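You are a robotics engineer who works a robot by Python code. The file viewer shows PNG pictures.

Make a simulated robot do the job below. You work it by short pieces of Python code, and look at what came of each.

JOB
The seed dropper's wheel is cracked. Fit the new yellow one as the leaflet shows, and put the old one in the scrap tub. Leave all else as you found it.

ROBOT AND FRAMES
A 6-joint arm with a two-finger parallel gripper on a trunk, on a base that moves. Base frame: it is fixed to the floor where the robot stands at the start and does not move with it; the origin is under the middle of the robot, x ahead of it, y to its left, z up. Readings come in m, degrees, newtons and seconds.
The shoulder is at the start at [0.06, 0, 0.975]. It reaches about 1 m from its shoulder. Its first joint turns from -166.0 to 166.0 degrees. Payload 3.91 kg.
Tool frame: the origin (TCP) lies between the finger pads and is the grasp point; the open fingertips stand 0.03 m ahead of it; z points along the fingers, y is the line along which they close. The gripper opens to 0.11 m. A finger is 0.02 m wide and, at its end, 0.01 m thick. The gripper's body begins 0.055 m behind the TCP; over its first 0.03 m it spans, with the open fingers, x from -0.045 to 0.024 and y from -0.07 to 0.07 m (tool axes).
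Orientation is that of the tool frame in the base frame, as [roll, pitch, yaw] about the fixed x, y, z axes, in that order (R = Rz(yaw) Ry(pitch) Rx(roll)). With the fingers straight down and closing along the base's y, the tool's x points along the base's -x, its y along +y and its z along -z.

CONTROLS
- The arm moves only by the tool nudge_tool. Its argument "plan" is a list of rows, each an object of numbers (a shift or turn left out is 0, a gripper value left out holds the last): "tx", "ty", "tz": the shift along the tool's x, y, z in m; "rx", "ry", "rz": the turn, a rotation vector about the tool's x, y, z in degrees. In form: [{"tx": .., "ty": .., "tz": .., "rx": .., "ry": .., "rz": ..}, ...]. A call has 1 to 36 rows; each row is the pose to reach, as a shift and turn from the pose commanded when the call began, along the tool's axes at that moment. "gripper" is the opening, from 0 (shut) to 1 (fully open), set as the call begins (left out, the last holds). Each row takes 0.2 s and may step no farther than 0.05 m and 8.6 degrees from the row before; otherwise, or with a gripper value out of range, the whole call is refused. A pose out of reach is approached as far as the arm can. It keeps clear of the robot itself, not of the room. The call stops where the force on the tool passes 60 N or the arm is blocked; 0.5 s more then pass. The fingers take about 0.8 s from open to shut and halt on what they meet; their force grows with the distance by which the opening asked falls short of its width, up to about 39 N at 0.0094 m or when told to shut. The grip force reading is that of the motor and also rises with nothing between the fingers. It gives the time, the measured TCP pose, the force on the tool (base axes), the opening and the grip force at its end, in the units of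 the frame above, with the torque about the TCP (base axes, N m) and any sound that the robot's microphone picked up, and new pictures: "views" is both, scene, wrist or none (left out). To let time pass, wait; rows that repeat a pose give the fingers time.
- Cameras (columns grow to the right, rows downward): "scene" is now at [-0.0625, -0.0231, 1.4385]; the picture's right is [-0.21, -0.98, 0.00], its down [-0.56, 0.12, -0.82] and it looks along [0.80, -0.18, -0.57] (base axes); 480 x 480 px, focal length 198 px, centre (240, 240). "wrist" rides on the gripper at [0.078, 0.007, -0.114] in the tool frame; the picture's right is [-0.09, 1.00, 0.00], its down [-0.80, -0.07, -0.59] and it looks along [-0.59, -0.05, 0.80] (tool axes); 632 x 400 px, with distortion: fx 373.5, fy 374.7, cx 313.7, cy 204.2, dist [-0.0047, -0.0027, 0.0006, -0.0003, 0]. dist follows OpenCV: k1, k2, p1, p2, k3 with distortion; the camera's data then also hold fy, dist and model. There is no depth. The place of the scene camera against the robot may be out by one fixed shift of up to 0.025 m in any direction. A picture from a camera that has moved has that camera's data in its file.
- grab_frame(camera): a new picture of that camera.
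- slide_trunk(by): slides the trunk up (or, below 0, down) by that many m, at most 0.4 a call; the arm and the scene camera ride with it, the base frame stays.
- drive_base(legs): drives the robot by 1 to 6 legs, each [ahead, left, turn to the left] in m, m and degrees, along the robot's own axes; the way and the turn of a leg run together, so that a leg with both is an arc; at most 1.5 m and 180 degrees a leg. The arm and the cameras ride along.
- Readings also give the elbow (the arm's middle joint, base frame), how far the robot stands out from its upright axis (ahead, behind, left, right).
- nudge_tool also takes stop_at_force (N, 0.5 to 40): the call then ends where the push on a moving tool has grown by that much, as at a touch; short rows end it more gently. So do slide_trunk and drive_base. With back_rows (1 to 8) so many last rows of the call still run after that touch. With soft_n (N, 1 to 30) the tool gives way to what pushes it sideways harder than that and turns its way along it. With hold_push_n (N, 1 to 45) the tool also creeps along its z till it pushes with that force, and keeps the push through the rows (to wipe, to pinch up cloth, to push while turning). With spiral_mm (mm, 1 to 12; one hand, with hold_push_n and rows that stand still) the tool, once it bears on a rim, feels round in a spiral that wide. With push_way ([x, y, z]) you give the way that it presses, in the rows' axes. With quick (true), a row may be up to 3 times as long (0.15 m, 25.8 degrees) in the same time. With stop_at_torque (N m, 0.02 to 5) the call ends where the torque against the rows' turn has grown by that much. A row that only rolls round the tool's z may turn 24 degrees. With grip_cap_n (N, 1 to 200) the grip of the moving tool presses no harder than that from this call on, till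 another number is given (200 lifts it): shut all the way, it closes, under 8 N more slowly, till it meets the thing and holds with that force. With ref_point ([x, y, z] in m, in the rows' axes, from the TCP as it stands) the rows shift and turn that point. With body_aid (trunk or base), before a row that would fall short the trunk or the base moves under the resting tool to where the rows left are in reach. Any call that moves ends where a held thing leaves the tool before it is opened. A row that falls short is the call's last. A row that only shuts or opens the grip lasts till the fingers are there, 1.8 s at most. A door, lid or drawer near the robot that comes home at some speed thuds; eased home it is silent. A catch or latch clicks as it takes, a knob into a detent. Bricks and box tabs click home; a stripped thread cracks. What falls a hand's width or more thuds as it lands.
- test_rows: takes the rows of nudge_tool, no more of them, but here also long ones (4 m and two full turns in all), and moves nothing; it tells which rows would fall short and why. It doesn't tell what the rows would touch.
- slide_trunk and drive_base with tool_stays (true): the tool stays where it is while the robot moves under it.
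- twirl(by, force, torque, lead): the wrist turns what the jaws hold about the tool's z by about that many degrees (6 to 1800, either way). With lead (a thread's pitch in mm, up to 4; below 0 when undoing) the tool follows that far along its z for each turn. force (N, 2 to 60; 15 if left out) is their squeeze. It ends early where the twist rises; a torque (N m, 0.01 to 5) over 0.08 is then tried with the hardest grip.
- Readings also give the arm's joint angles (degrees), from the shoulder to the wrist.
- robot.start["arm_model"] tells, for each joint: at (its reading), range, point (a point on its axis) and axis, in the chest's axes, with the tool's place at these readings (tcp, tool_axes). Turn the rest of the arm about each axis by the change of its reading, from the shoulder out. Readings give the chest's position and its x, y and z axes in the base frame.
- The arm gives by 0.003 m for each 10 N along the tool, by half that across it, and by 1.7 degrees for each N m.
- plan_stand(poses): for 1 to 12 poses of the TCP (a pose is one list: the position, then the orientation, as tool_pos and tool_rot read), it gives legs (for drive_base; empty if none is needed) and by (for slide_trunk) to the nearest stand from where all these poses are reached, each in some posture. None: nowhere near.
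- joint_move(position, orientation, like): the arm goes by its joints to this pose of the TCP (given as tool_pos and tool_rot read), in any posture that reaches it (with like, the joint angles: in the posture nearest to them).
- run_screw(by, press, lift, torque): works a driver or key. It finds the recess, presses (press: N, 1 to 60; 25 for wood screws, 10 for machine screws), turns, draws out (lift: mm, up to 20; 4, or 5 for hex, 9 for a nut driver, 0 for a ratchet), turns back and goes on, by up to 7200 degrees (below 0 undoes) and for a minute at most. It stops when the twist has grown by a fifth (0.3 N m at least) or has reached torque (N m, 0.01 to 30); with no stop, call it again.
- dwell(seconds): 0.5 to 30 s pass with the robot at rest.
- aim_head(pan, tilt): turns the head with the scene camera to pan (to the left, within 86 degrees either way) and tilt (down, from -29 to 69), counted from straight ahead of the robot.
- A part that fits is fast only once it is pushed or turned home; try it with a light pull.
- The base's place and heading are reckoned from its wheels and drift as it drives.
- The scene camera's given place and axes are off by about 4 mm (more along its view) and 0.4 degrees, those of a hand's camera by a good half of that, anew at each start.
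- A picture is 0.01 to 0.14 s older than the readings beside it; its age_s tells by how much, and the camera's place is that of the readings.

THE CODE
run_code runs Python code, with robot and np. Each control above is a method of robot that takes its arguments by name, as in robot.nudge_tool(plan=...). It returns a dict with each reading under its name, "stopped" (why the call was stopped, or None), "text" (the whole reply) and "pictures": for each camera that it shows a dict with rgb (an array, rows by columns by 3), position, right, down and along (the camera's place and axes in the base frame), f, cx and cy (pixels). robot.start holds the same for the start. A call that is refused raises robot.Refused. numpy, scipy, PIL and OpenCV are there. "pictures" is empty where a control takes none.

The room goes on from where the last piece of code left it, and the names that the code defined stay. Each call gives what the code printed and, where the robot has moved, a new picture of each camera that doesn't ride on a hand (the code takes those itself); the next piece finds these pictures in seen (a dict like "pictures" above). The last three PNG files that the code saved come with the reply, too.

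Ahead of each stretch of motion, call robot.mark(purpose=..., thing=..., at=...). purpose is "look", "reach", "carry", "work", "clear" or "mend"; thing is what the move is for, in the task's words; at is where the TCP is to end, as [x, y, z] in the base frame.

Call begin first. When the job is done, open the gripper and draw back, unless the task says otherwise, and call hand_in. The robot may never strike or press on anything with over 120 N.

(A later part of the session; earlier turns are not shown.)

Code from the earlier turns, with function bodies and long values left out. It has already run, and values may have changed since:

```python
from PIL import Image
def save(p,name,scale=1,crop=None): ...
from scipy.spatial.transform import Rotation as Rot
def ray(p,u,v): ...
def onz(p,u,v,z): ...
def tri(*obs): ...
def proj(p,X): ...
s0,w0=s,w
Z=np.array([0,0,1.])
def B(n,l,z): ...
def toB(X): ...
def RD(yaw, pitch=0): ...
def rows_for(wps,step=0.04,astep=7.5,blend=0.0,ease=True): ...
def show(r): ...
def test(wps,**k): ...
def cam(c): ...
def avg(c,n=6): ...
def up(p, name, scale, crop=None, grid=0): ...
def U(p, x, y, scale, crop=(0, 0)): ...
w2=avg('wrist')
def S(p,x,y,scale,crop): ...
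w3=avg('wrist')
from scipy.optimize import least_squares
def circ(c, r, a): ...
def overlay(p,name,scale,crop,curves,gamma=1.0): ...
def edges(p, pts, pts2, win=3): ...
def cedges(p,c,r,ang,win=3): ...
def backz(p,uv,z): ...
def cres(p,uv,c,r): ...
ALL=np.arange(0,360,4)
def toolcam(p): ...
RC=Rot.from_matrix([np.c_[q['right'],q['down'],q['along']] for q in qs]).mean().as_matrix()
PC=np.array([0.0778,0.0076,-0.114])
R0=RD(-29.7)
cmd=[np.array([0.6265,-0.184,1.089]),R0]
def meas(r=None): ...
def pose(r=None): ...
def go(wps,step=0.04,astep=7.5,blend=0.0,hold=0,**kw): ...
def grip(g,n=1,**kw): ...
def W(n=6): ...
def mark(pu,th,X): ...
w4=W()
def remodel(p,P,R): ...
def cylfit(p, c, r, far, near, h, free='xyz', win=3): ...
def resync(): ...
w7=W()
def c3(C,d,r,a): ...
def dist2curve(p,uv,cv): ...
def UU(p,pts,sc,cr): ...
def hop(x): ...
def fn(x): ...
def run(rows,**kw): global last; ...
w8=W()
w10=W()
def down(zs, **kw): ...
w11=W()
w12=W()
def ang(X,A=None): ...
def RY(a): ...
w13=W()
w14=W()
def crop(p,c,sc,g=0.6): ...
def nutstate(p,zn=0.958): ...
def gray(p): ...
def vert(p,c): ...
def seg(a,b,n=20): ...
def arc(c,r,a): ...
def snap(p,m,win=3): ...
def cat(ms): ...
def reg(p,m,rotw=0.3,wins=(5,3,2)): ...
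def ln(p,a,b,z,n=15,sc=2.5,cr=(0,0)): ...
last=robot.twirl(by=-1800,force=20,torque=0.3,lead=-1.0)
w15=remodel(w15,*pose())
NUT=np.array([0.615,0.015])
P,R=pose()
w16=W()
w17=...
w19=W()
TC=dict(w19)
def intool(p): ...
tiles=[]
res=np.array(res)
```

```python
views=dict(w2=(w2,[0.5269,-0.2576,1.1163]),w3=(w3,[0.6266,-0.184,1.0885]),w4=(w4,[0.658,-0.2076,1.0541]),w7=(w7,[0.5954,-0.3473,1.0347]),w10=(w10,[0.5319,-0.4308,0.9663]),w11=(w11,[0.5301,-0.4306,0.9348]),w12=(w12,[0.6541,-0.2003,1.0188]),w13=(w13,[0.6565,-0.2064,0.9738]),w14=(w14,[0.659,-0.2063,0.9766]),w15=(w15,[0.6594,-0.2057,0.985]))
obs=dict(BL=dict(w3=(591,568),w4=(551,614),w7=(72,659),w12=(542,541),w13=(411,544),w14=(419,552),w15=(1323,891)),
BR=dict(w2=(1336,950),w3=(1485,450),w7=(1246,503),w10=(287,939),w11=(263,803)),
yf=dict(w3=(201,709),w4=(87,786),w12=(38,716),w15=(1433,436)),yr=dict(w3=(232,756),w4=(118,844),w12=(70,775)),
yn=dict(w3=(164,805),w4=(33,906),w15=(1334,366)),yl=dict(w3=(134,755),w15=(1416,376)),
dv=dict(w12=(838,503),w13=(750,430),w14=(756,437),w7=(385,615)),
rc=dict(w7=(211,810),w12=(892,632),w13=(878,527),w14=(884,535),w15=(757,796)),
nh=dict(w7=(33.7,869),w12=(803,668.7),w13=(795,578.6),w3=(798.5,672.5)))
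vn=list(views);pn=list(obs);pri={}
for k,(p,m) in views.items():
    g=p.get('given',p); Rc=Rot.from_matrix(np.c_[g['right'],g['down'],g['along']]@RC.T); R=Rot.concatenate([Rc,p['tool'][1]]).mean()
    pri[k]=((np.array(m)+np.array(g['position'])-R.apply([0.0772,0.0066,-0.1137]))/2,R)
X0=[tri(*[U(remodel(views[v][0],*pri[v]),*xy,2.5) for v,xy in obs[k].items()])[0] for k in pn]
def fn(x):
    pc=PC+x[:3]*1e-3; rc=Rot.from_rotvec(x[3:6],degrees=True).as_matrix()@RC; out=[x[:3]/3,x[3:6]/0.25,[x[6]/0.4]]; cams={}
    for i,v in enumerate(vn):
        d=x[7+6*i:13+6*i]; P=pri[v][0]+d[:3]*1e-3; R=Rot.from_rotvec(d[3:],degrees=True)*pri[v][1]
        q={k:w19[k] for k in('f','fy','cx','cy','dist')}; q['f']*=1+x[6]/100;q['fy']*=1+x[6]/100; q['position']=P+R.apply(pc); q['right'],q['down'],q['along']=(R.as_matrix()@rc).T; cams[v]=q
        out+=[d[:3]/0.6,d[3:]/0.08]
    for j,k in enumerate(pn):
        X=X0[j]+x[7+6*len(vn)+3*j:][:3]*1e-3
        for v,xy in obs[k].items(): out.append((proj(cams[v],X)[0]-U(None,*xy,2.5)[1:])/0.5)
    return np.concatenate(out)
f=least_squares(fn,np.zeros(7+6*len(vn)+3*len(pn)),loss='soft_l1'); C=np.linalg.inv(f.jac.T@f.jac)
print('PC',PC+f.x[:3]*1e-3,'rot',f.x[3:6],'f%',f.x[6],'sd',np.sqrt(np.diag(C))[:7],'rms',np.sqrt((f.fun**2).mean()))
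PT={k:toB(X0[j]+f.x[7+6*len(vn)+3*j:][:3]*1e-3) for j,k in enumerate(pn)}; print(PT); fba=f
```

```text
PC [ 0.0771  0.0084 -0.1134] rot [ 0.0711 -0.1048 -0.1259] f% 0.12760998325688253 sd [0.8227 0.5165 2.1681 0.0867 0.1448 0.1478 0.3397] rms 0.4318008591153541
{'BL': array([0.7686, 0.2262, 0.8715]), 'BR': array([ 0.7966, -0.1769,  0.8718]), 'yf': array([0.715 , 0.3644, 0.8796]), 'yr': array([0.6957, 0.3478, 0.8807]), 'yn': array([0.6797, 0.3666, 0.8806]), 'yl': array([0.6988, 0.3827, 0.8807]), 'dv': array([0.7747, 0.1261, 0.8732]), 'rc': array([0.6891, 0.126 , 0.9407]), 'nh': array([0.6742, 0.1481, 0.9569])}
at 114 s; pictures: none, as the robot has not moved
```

```python
fobs=[(0.040,1,1,U(None,503,613,5,(170,150))[1:]),(0.040,-1,1,U(None,1008,575,5,(170,150))[1:]),(0.072,1,1,U(None,303,627,5,(170,150))[1:]),(0.072,-1,1,U(None,1200,555,5,(170,150))[1:]),(0.072,1,-1,U(None,320,425,5,(170,150))[1:]),(0.072,-1,-1,U(None,1150,365,5,(170,150))[1:]),
(0.1099,1,1,U(None,527,833,12,(140,210))[1:]),(0.1099,-1,1,U(None,410,752,12,(420,195))[1:]),(0.1099,-1,-1,U(None,255,285,12,(420,195))[1:]),(0.0255,1,1,U(None,410,572,7,(230,190))[1:]),(0.0255,-1,1,U(None,868,535,7,(230,190))[1:])]
def fn2(x):
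    pc=PC+x[:3]*1e-3; rc=Rot.from_rotvec(x[3:6],degrees=True).as_matrix()@RC
    q={k:w19[k] for k in('f','fy','cx','cy','dist')}; q['position']=pc; q['right'],q['down'],q['along']=rc.T
    xf,dl,zf=x[-3:]*1e-3+[0.0095,0.001,0.029]
    o=[(proj(q,[sx*xf,sy*(wd+dl)/2,zf])[0]-uv)/0.3 for wd,sy,sx,uv in fobs]
    return np.concatenate([fn(x[:-3])]+o+[[x[-1]/0.8,x[6]*100]])
f=least_squares(fn2,np.r_[fba.x,0,0,0],loss='soft_l1'); print('PC',PC+f.x[:3]*1e-3,'rot',f.x[3:6],f.x[-3:],np.sqrt((f.fun**2).mean()))
PT={k:toB(X0[j]+f.x[7+6*len(vn)+3*j:][:3]*1e-3) for j,k in enumerate(pn)}; print(PT)
RCg=RC.copy(); PCg=np.array([0.0772,0.0066,-0.1137])
PC=PC+f.x[:3]*1e-3; RC=Rot.from_rotvec(f.x[3:6],degrees=True).as_matrix()@RC
V={v:remodel(views[v][0],pri[v][0]+f.x[7+6*i:10+6*i]*1e-3,Rot.from_rotvec(f.x[10+6*i:13+6*i],degrees=True)*pri[v][1]) for i,v in enumerate(vn)}
def resync():
    p=robot.grab_frame(camera='wrist')['pictures']['wrist']
    Rc=Rot.from_matrix(np.c_[p['right'],p['down'],p['along']]@RCg.T)
    P,R=meas(); R=Rot.concatenate([R,Rc]).mean()
    if (R*cmd[1].inv()).magnitude()>np.radians(0.5): cmd[1]=R
    return (P+np.array(p['position'])-cmd[1].apply(PCg))/2
# joint circle fits
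def mfit(c,r,sp,win=3):
    x=np.r_[c,r]
    for it in range(3):
        es=[(p,cedges(p,x[:3],x[3],a,win)) for p,a in sp]
        f=least_squares(lambda x:np.concatenate([cres(p,e,x[:3],x[3]) for p,e in es])*1e3,x,loss='cauchy',f_scale=.2,x_scale=1e-3); x=f.x; win=2
    return x,np.median(np.abs(f.fun)).round(2)
A=PT['nh'][:2]; ar=np.arange
print('red bottom',mfit([*A,.930],.026,[(V['w12'],ar(130,230,4)),(V['w13'],ar(115,215,4)),(V['w7'],ar(235,295,3))]))
print('wheel bottom',mfit([*A,.920],.026,[(V['w12'],ar(130,230,4)),(V['w13'],ar(115,215,4)),(V['w7'],ar(235,300,3)),(V['w15'],ar(-90,20,4))]))
print('nut top',mfit([*A,.956],.013,[(V['w12'],ar(0,360,8)),(V['w13'],ar(0,360,8)),(V['w7'],ar(200,380,6))]))
cv=[circ([*A,.940],.026,ALL),circ([*A,.930],.026,ALL),circ([*A,.920],.026,ALL),circ([*A,.912],.026,ALL),circ([*A,.912],.034,ALL)]
overlay(V['w15'],'a.png',7,(230,210,420,380),cv,0.7); overlay(V['w7'],'b.png',9,(0,295,150,400),cv,0.7)
w19=remodel(w19,*w19['tool']); overlay(w19,'c.png',8,(240,225,410,385),cv,0.7)
```

```text
PC [ 0.0763  0.0074 -0.1124] rot [ 0.0388 -0.0622 -0.0542] [ 0.0678  0.6861 -0.226 ] 0.6385701676444636
{'BL': array([0.7686, 0.2252, 0.8713]), 'BR': array([ 0.795 , -0.1764,  0.8724]), 'yf': array([0.7154, 0.3634, 0.8791]), 'yr': array([0.6961, 0.3469, 0.8801]), 'yn': array([0.6801, 0.3657, 0.88  ]), 'yl': array([0.6992, 0.3817, 0.8801]), 'dv': array([0.7744, 0.1253, 0.8729]), 'rc': array([0.6891, 0.1253, 0.9403]), 'nh': array([0.6743, 0.1473, 0.9565])}
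red bottom (array([0.674 , 0.1468, 0.9331, 0.0271]), np.float64(0.1))
wheel bottom (array([0.6749, 0.1472, 0.9217, 0.0275]), np.float64(0.21))
nut top (array([0.6743, 0.1475, 0.9564, 0.0133]), np.float64(0.13))
at 114 s; pictures: a.png, b.png, c.png
```

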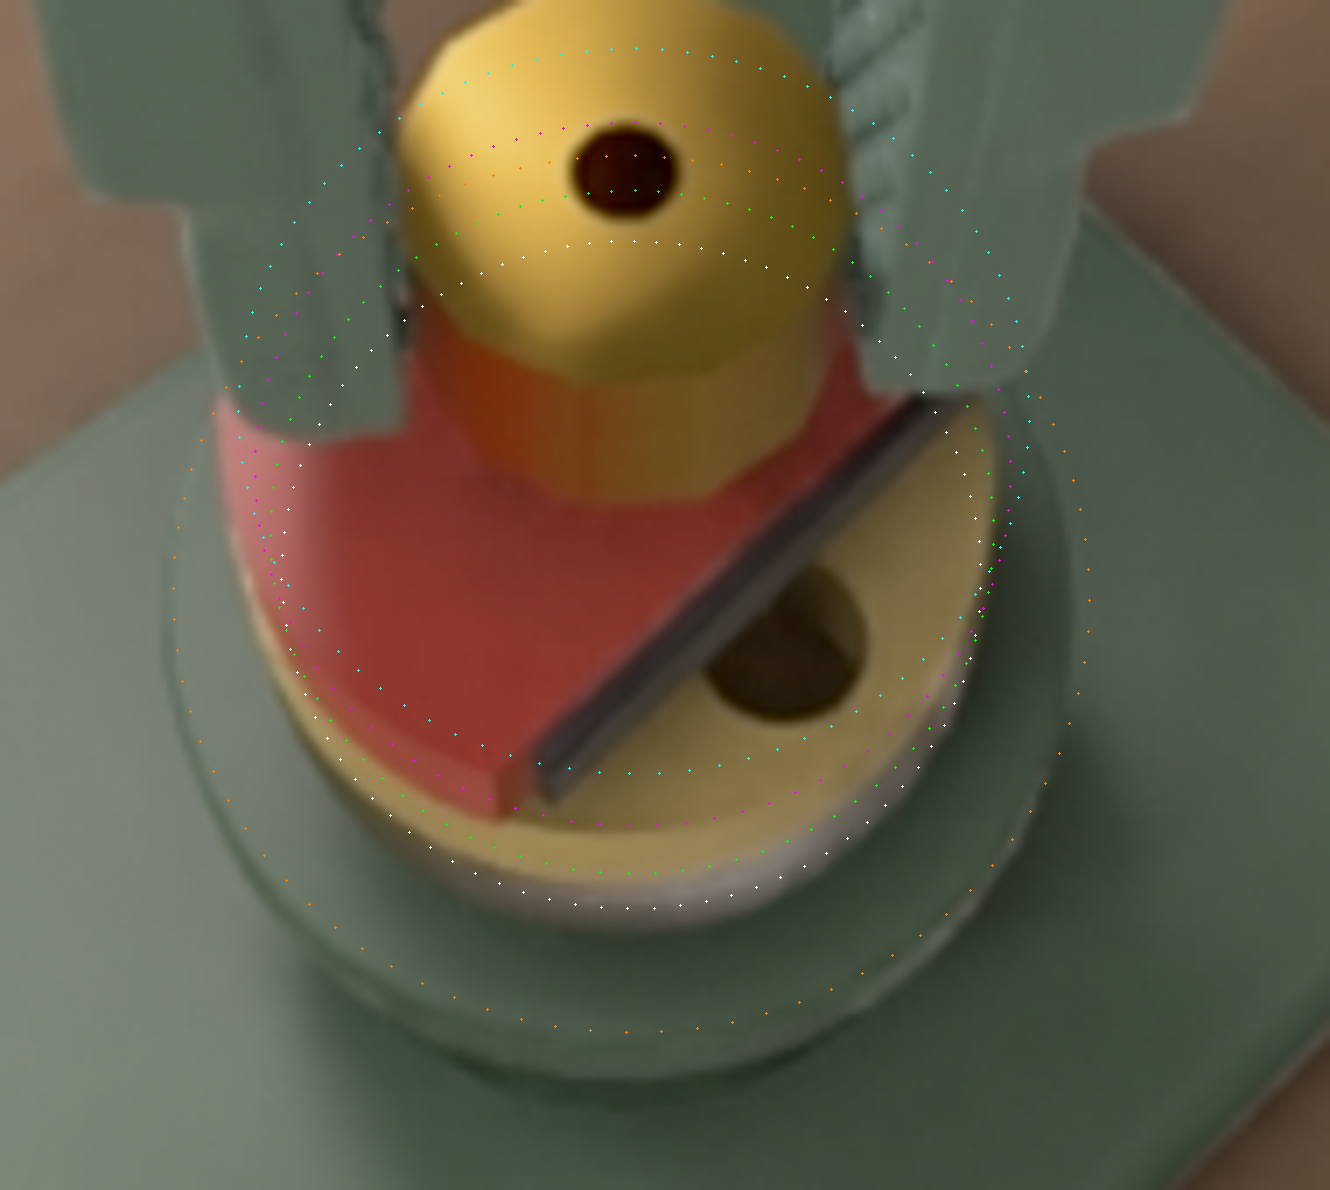

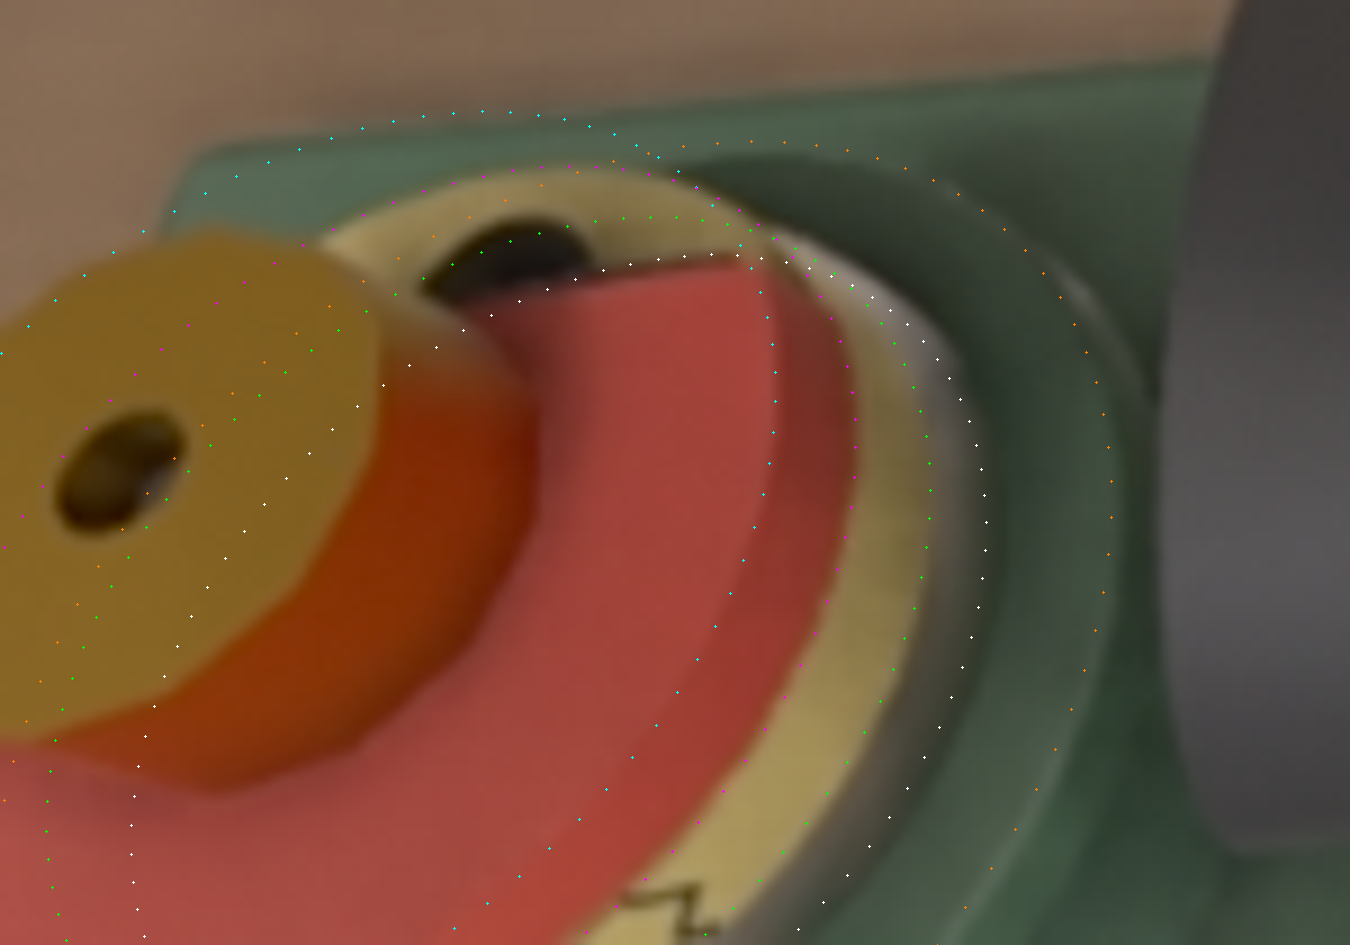

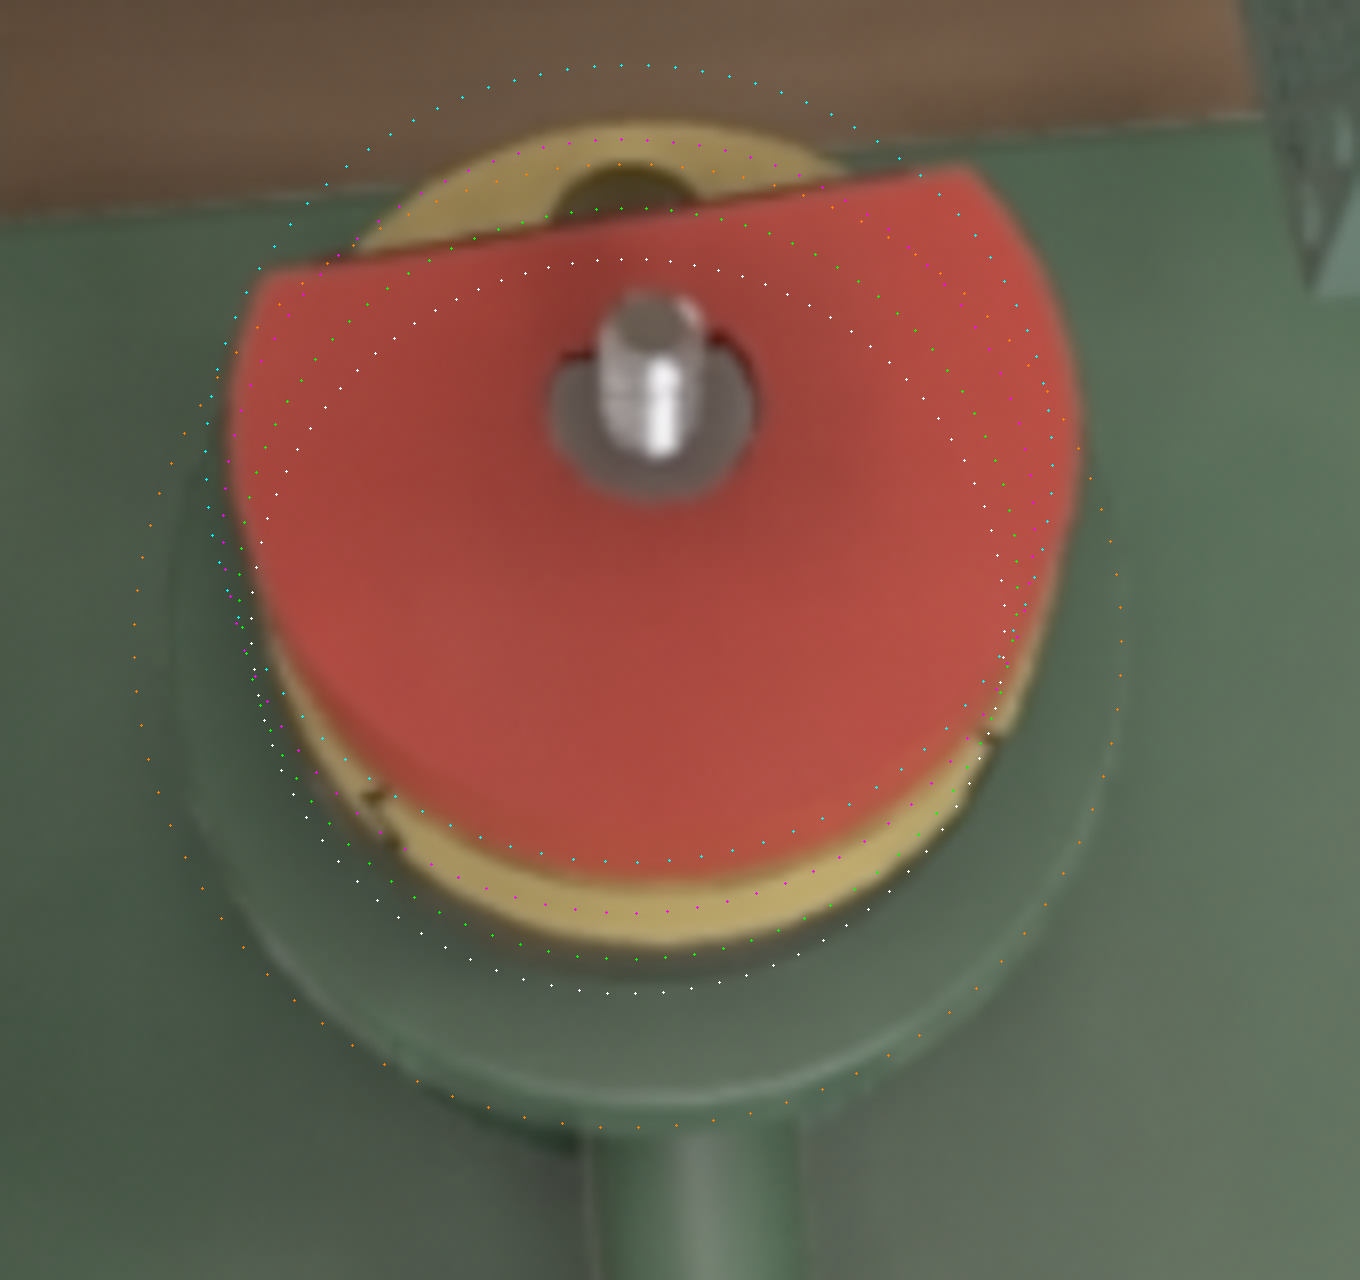

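```python
def axis_wheel(p,A,far=np.arange(-30,41,3),near=np.arange(130,231,4),win=4):
    c,r,e=cylfit(p,[*A,0.930],0.026,far,near,0.010,'xyr',win); print('   axis',c,round(r,4),e); return c[:2]
AX=axis_wheel(w19,[0.6755,0.146])
mark('reach','red plate',B(*AX,0.9615))
go([(B(*AX,0.9615),R0)],step=0.015)
w20=W(); A=axis_wheel(w20,AX,far=np.arange(-20,31,3))
def stack(A): return [circ([*A,.940],.026,ALL),circ([*A,.930],.026,ALL),circ([*A,.920],.026,ALL),circ([*A,.912],.0265,ALL),circ([*A,.912],.0335,ALL),circ([*A,.940],.0062,ALL)]
overlay(w20,'a.png',6,(210,170,440,360),stack(A),0.7)
```

```text
axis [0.6753 0.1455 0.93  ] 0.0262 0.041
{'stopped': None, 't': 115.5, 'tool_pos': [0.6597, -0.2075, 0.9618], 'tool_rot': [179.9, 0.1, 150.3], 'ft_force': [-0.4, -0.1, -0.4], 'ft_torque': [-0.01, 0.01, -0.01], 'width': 0.0674, 'grasp_force': 0.1, 'joint angles': [30.6, 31.1, 0.0, 84.4, 0.1, 64.3, -0.7]}
    {"joints allow a turn about the tool's z of": [170.0, -170.0]}
   cmd [0.6753 0.1455 0.9615] meas-cmd mm [0.6 1.1 0.3] deg [ 0.1 -0.1  0. ] F [-0.3 -0.3 -0.4]
   cam given-model mm [ 0.3 -1.5  2. ]
   axis [0.6748 0.1462 0.93  ] 0.0244 0.101
at 116 s; pictures: scene, a.png
```

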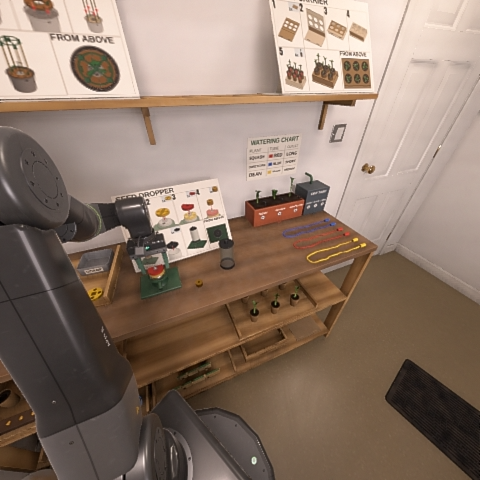

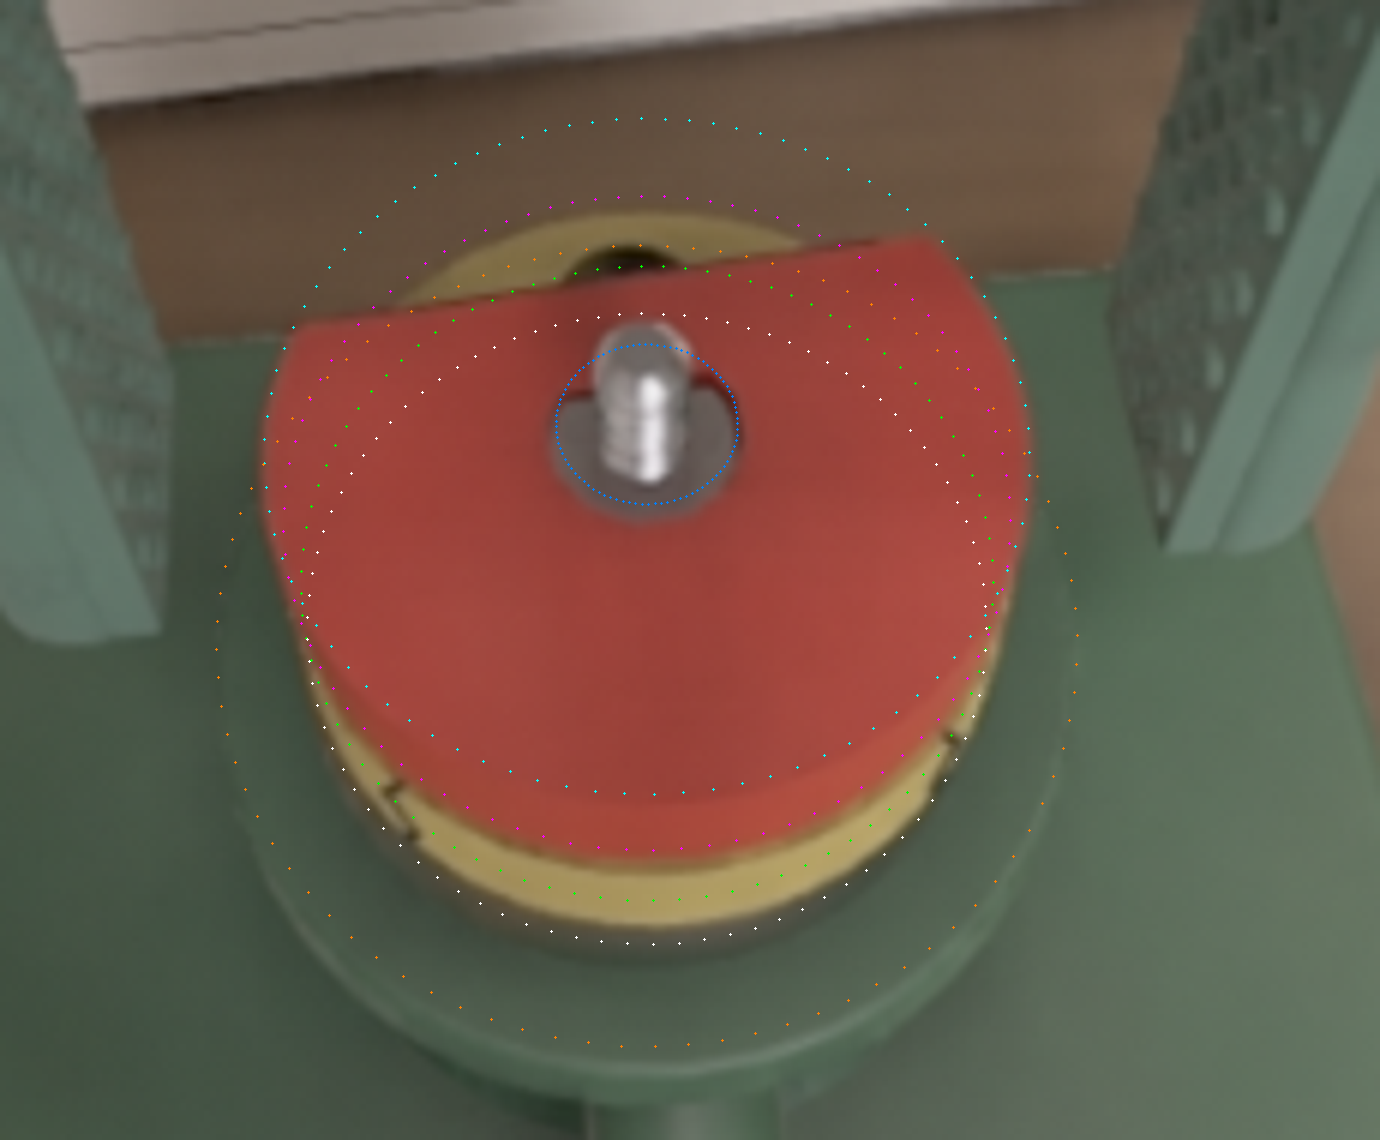

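```python
A=axis_wheel(w20,[0.6735,0.1462],far=np.arange(-20,31,3),win=3)
go([(B(*A,0.9615),R0)],hold=4,gripper=0.0,grip_cap_n=30)
w21=W(); A2=axis_wheel(w21,A,far=np.arange(-20,31,3),win=3); overlay(w21,'a.png',5,(210,170,440,360),stack(A2),0.7)
redgrasp=pose()
mark('carry','red plate',B(*A,0.996))
down(0.9615+np.r_[0.003,0.007,0.012,0.017,0.022,0.027,0.032,0.035],stop_at_force=12)
w22=W(); up(w22,'b.png',6,(210,170,440,380))
```

```text
axis [0.6732 0.1462 0.93  ] 0.026 0.044
{'stopped': None, 't': 116.7, 'tool_pos': [0.658, -0.2063, 0.9614], 'tool_rot': [179.8, 0.0, 150.4], 'ft_force': [0.2, 0.9, -0.4], 'ft_torque': [0.02, 0.0, -0.01], 'width': 0.0508, 'grasp_force': 18.0, 'joint angles': [30.6, 30.9, 0.0, 84.7, 0.2, 64.3, -0.8]}
    {'mean force': [0.26, 0.05, -0.11], "joints allow a turn about the tool's z of": [170.0, -170.0]}
   cmd [0.6732 0.1462 0.9615] meas-cmd mm [ 0.6  0.6 -0.1] deg [0.2 0.  0.1] F [-0.3  0.9 -0.4]
   cam given-model mm [-0.4 -0.6  2.8]
   axis [0.6736 0.1465 0.93  ] 0.0261 0.038
{'stopped': None, 't': 118.7, 'tool_pos': [0.6562, -0.2058, 0.996], 'tool_rot': [179.8, 0.3, 150.3], 'ft_force': [0.2, -0.4, -0.5], 'ft_torque': [-0.01, -0.01, 0.03], 'width': 0.0507, 'grasp_force': 26.3, 'joint angles': [30.6, 28.2, 0.0, 82.7, 0.0, 68.7, -0.7]}
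    {"joints allow a turn about the tool's z of": [170.0, -170.0]}
   cmd [0.6732 0.1462 0.9965] meas-cmd mm [-1.2  0.1 -0.5] deg [ 0.2 -0.3  0. ] F [ 0.4 -0.2 -0.5]
   cam given-model mm [-3.2 -0.1  1.5]
at 119 s; pictures: scene, a.png, b.png
```

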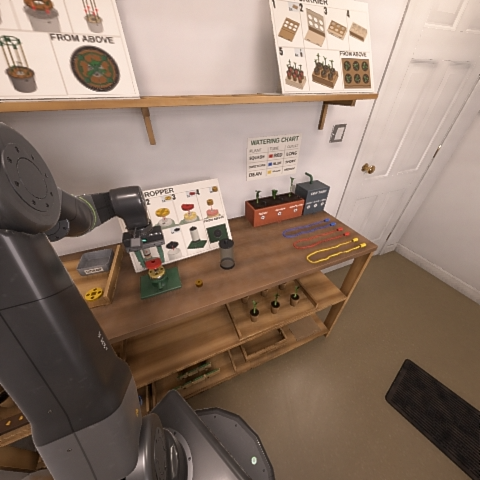

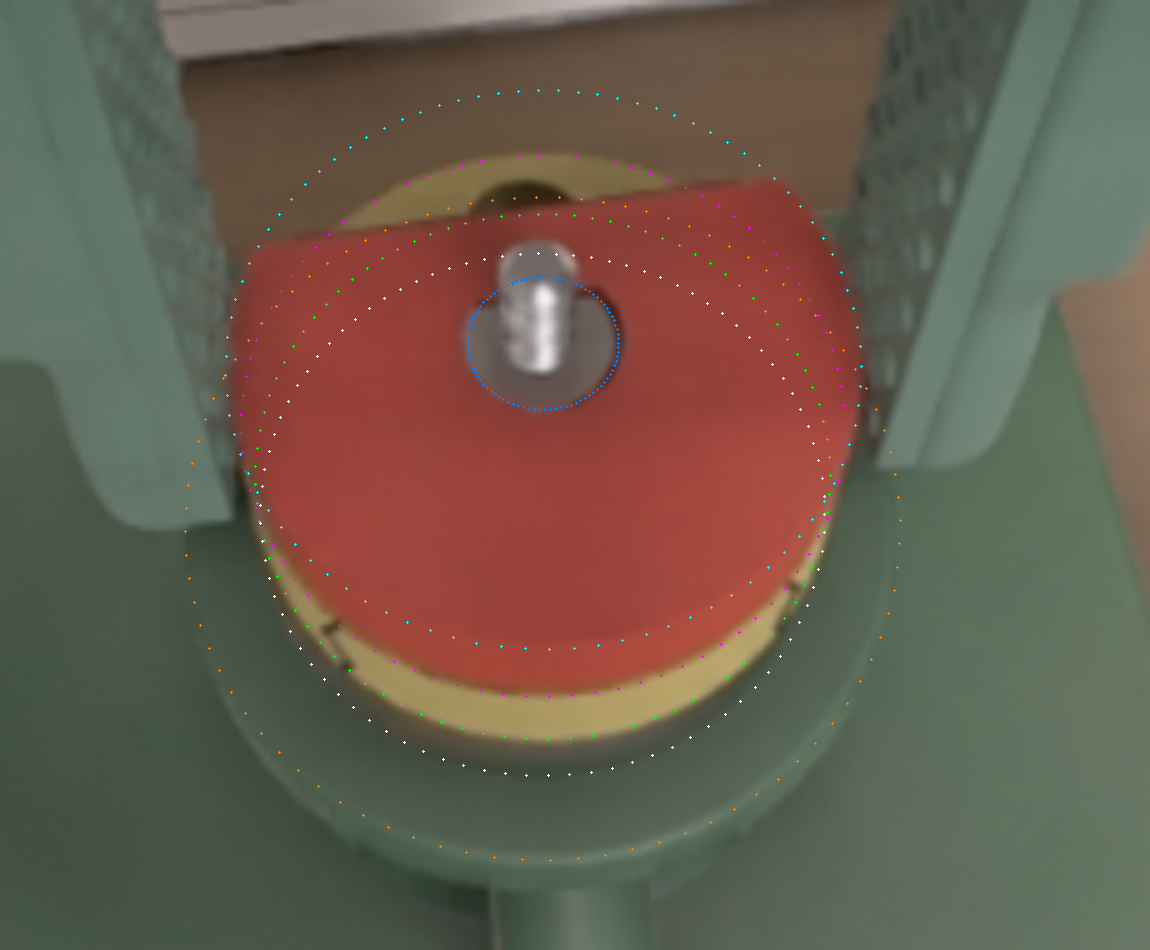

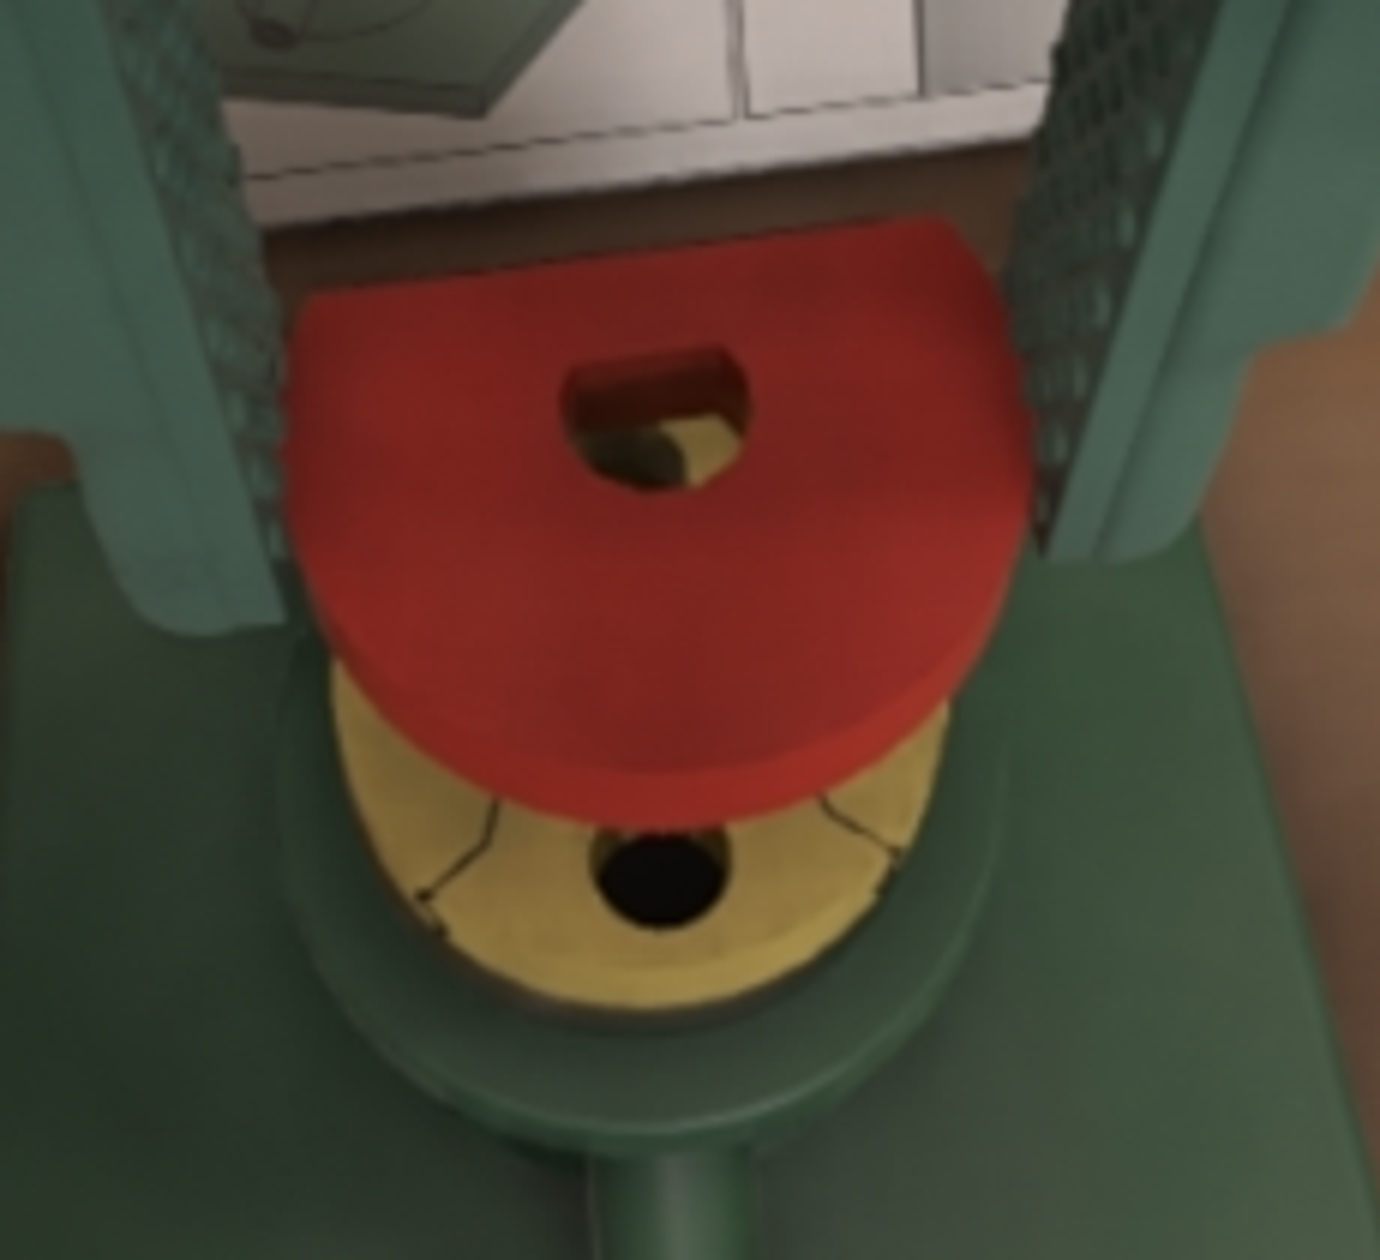

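```python
RED=np.array([0.688,0.012])
mark('carry','red plate',B(*RED,0.891))
go([(B(0.68,0.07,0.9985),R0),(B(*RED,0.95),R0),(B(*RED,0.902),R0)],step=0.03,blend=0.02)
if not last['stopped']:
    down(np.r_[0.898,np.arange(0.895,0.882,-0.002)],stop_at_force=3)
w23=W(); up(w23,'a.png',2.5)
```

```text
{'stopped': None, 't': 120.7, 'tool_pos': [0.6037, -0.3322, 0.9022], 'tool_rot': [-179.7, 0.1, 150.4], 'ft_force': [-0.3, 0.2, -0.7], 'ft_torque': [-0.03, 0.01, -0.01], 'width': 0.0507, 'grasp_force': 27.0, 'joint angles': [45.5, 41.1, 0.0, 79.2, -0.3, 59.5, -15.4]}
    {"joints allow a turn about the tool's z of": [180.0, -150.0]}
   cmd [0.688 0.012 0.902] meas-cmd mm [ 1.  -1.5  0.2] deg [-0.3 -0.1  0.1] F [-0.4  0.  -0.7]
{'stopped': "stopped in row 6: the force on the tool changed by as much as was asked; the commanded pose now lies on the row's line, as far along as the tool got", 't': 122.4, 'tool_pos': [0.6017, -0.3305, 0.8917], 'tool_rot': [-179.7, 0.1, 150.5], 'ft_force': [-0.6, -0.1, -0.3], 'ft_torque': [0.01, 0.0, -0.02], 'width': 0.0507, 'grasp_force': 26.2, 'joint angles': [45.3, 41.7, 0.0, 79.9, -0.3, 58.2, -15.3]}
    {"joints allow a turn about the tool's z of": [180.0, -150.0], 'stopped in row 6': "the force on the tool changed by as much as was asked; the commanded pose now lies on the row's line, as far along as the tool got"}
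   cmd [0.688 0.012 0.883] meas-cmd mm [-1.6 -1.   8.7] deg [-0.3 -0.1  0.2] F [-0.5 -0.4 -0.3]
   cmd reset [0.688  0.012  0.8917]
   cam given-model mm [-1.6 -0.8  1.3]
at 122 s; pictures: scene, a.png
```

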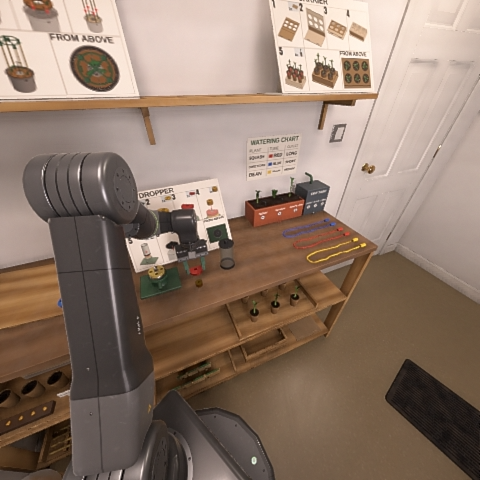

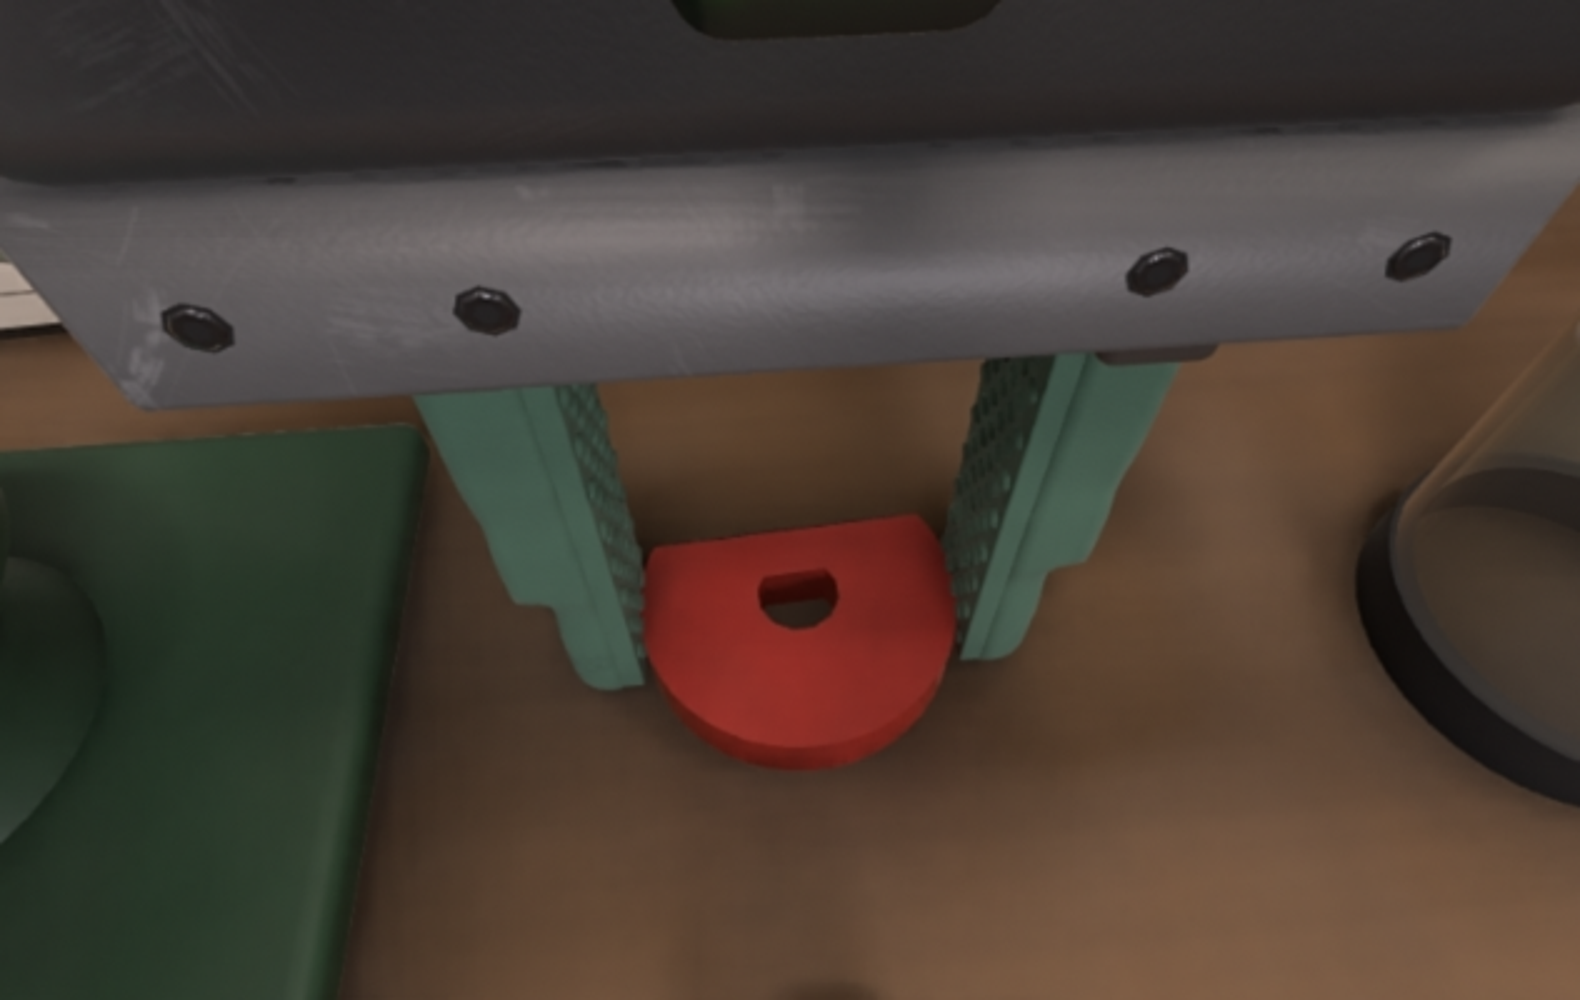

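```python
redpose=pose()
mark('clear','red plate',B(*RED,0.93))
grip(0.61,1)
w24=W()
AX=np.array([0.6742,0.1462])
mark('reach','old wheel',B(*AX,0.952))
go([(B(*RED,0.945),R0),(B(0.68,0.075,1.0),R0),(B(*AX,0.997),R0),(B(*AX,0.9525),R0)],step=0.028,blend=0.016)
w25=W(); A=axis_wheel(w25,AX,far=np.arange(-60,61,3),win=3); overlay(w25,'a.png',6,(210,170,440,360),stack(A)[1:],0.7)
```

```text
{'stopped': None, 't': 123.1, 'tool_pos': [0.6017, -0.3307, 0.8918], 'tool_rot': [-179.8, 0.0, 150.5], 'ft_force': [-1.0, -0.6, 0.2], 'ft_torque': [0.02, 0.02, -0.02], 'width': 0.0675, 'grasp_force': 0.1, 'joint angles': [45.4, 41.7, 0.0, 79.8, -0.3, 58.3, -15.3]}
    {'mean force': [0.19, -0.35, -0.14], "joints allow a turn about the tool's z of": [180.0, -150.0]}
   cmd [0.688  0.012  0.8917] meas-cmd mm [-1.5 -1.1  0.1] deg [-0.2 -0.   0.2] F [-0.6 -1.   0.2]
   cam given-model mm [-1.3 -0.9  1.6]
{'stopped': None, 't': 125.6, 'tool_pos': [0.6577, -0.2051, 0.9523], 'tool_rot': [-179.7, 0.0, 150.5], 'ft_force': [1.2, 0.7, -0.8], 'ft_torque': [0.03, 0.02, 0.01], 'width': 0.0675, 'grasp_force': 0.0, 'joint angles': [30.4, 31.6, 0.0, 85.7, -0.3, 62.6, -0.4]}
    {"joints allow a turn about the tool's z of": [170.0, -170.0]}
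   cmd [0.6742 0.1462 0.9525] meas-cmd mm [-1.3  1.5 -0.2] deg [-0.3 -0.   0.2] F [ 0.7  1.2 -0.8]
   cam given-model mm [-3.   0.7  1. ]
   axis [0.6754 0.1466 0.93  ] 0.0263 0.03
at 126 s; pictures: scene, a.png
```

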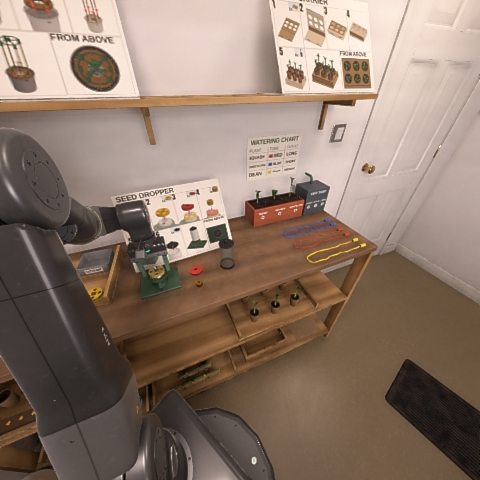

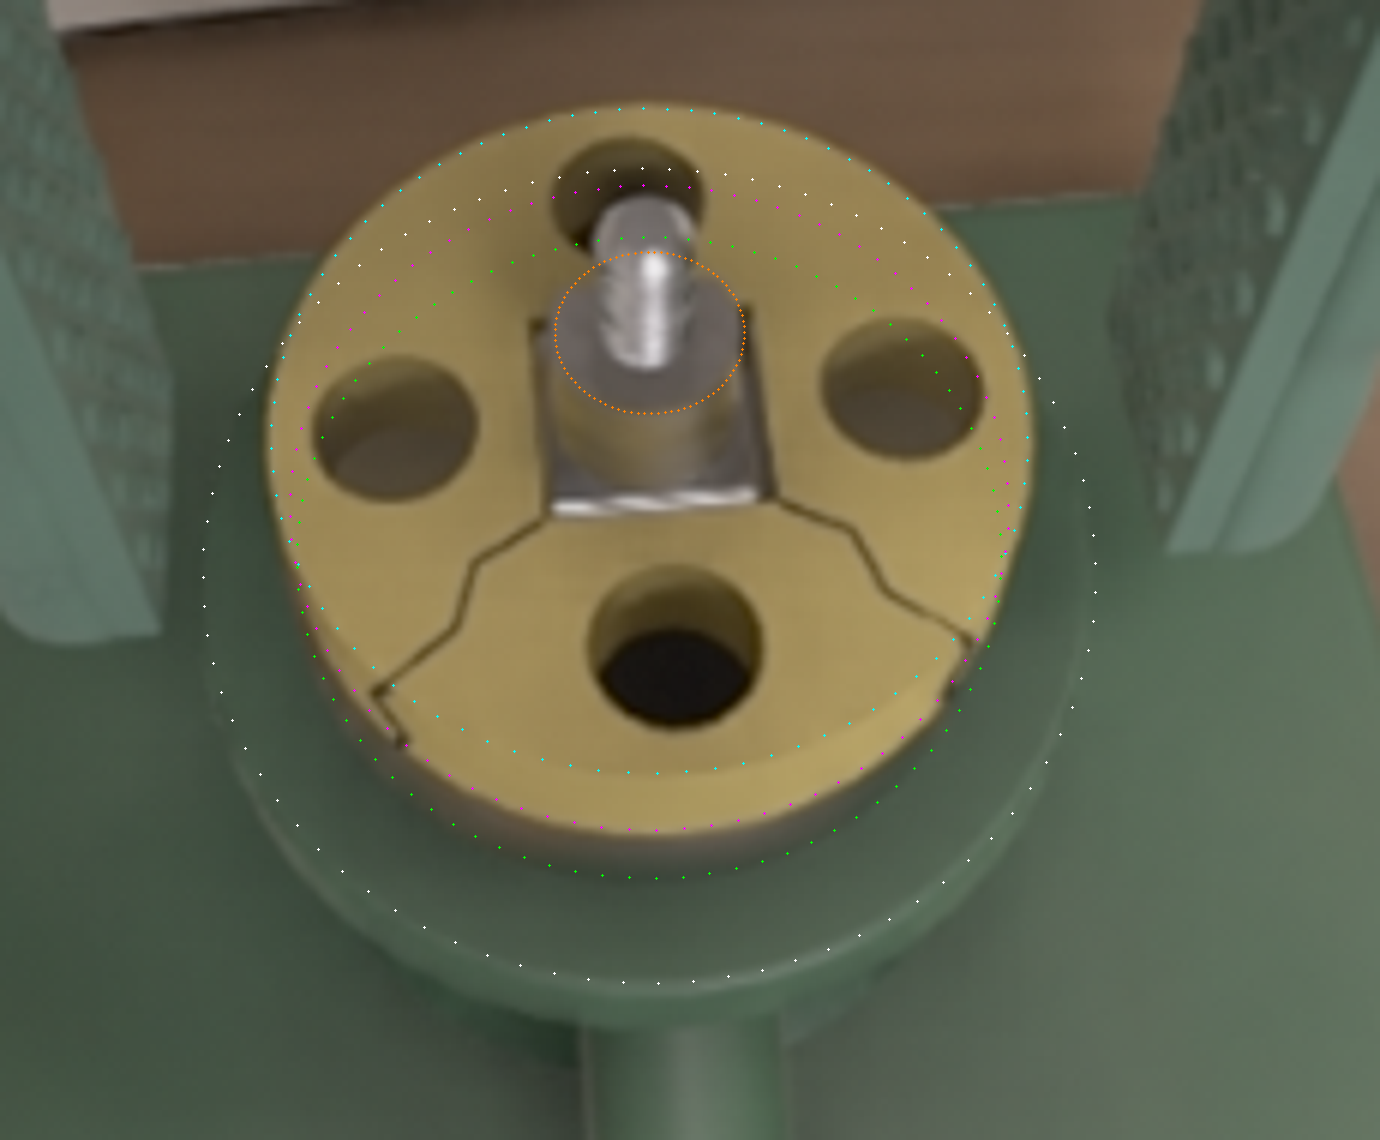

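```python
go([(B(*A,0.9525),R0)],hold=4,gripper=0.0,grip_cap_n=30)
w26=W(); A2=axis_wheel(w26,A,far=np.arange(-60,61,3),win=3)
oldgrasp=pose()
mark('carry','old wheel',B(*A,0.997))
down(0.9525+np.r_[0.003,0.007,0.012,0.017,0.022,0.027,0.032,0.037,0.042,0.045],stop_at_force=12)
w27=W(); up(w27,'a.png',2.5)
for nm,o in dict(label=[('w3',301,502),('w4',218,535),('w12',189,460)],rimR=[('w3',327,458),('w4',245,491)]).items():
    X,e=tri(*[U(V[v],x,y,2.5) for v,x,y in o]); print(nm,toB(X),e)
zr=X[2]
for v,x,y in [('w3',78,452),('w2',277,808),('w2',85,807),('w2',142,927)]: print(toB(onz(*U(V[v],x,y,2.5),zr)))
```

```text
{'stopped': None, 't': 126.6, 'tool_pos': [0.6582, -0.2052, 0.9527], 'tool_rot': [-179.9, -0.2, 150.3], 'ft_force': [-0.9, 0.0, 2.7], 'ft_torque': [-0.07, 0.01, -0.02], 'width': 0.0503, 'grasp_force': 27.4, 'joint angles': [30.4, 31.7, 0.0, 85.4, -0.2, 62.9, -0.4]}
    {'mean force': [-0.04, 0.12, 0.39], "joints allow a turn about the tool's z of": [170.0, -170.0]}
   cmd [0.6754 0.1466 0.9525] meas-cmd mm [-2.   1.3  0.2] deg [-0.1  0.2  0. ] F [-0.8 -0.4  2.7]
   cam given-model mm [-2.  -0.6  1.5]
   axis [0.6765 0.1467 0.93  ] 0.0263 0.042
{'stopped': None, 't': 129.0, 'tool_pos': [0.6589, -0.2076, 0.9968], 'tool_rot': [-179.9, -0.2, 150.3], 'ft_force': [-0.3, -0.5, -0.3], 'ft_torque': [0.01, -0.01, 0.0], 'width': 0.0504, 'grasp_force': 27.3, 'joint angles': [30.5, 28.8, 0.0, 81.7, -0.2, 69.6, -0.6]}
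    {"joints allow a turn about the tool's z of": [170.0, -170.0]}
   cmd [0.6754 0.1466 0.9975] meas-cmd mm [-0.2 -0.5 -0.7] deg [-0.1  0.2  0. ] F [-0.  -0.6 -0.3]
   cam given-model mm [ 0.6 -1.2  2.4]
label [0.8081 0.3483 0.8784] [0.0002, 0.0004, 0.0002]
rimR [0.8031 0.323  0.911 ] [0.0007, 0.0007]
[0.8158 0.4239 0.911 ]
[0.8957 0.3136 0.911 ]
[0.908  0.4226 0.911 ]
[0.801  0.3197 0.911 ]
at 129 s; pictures: scene, a.png
```

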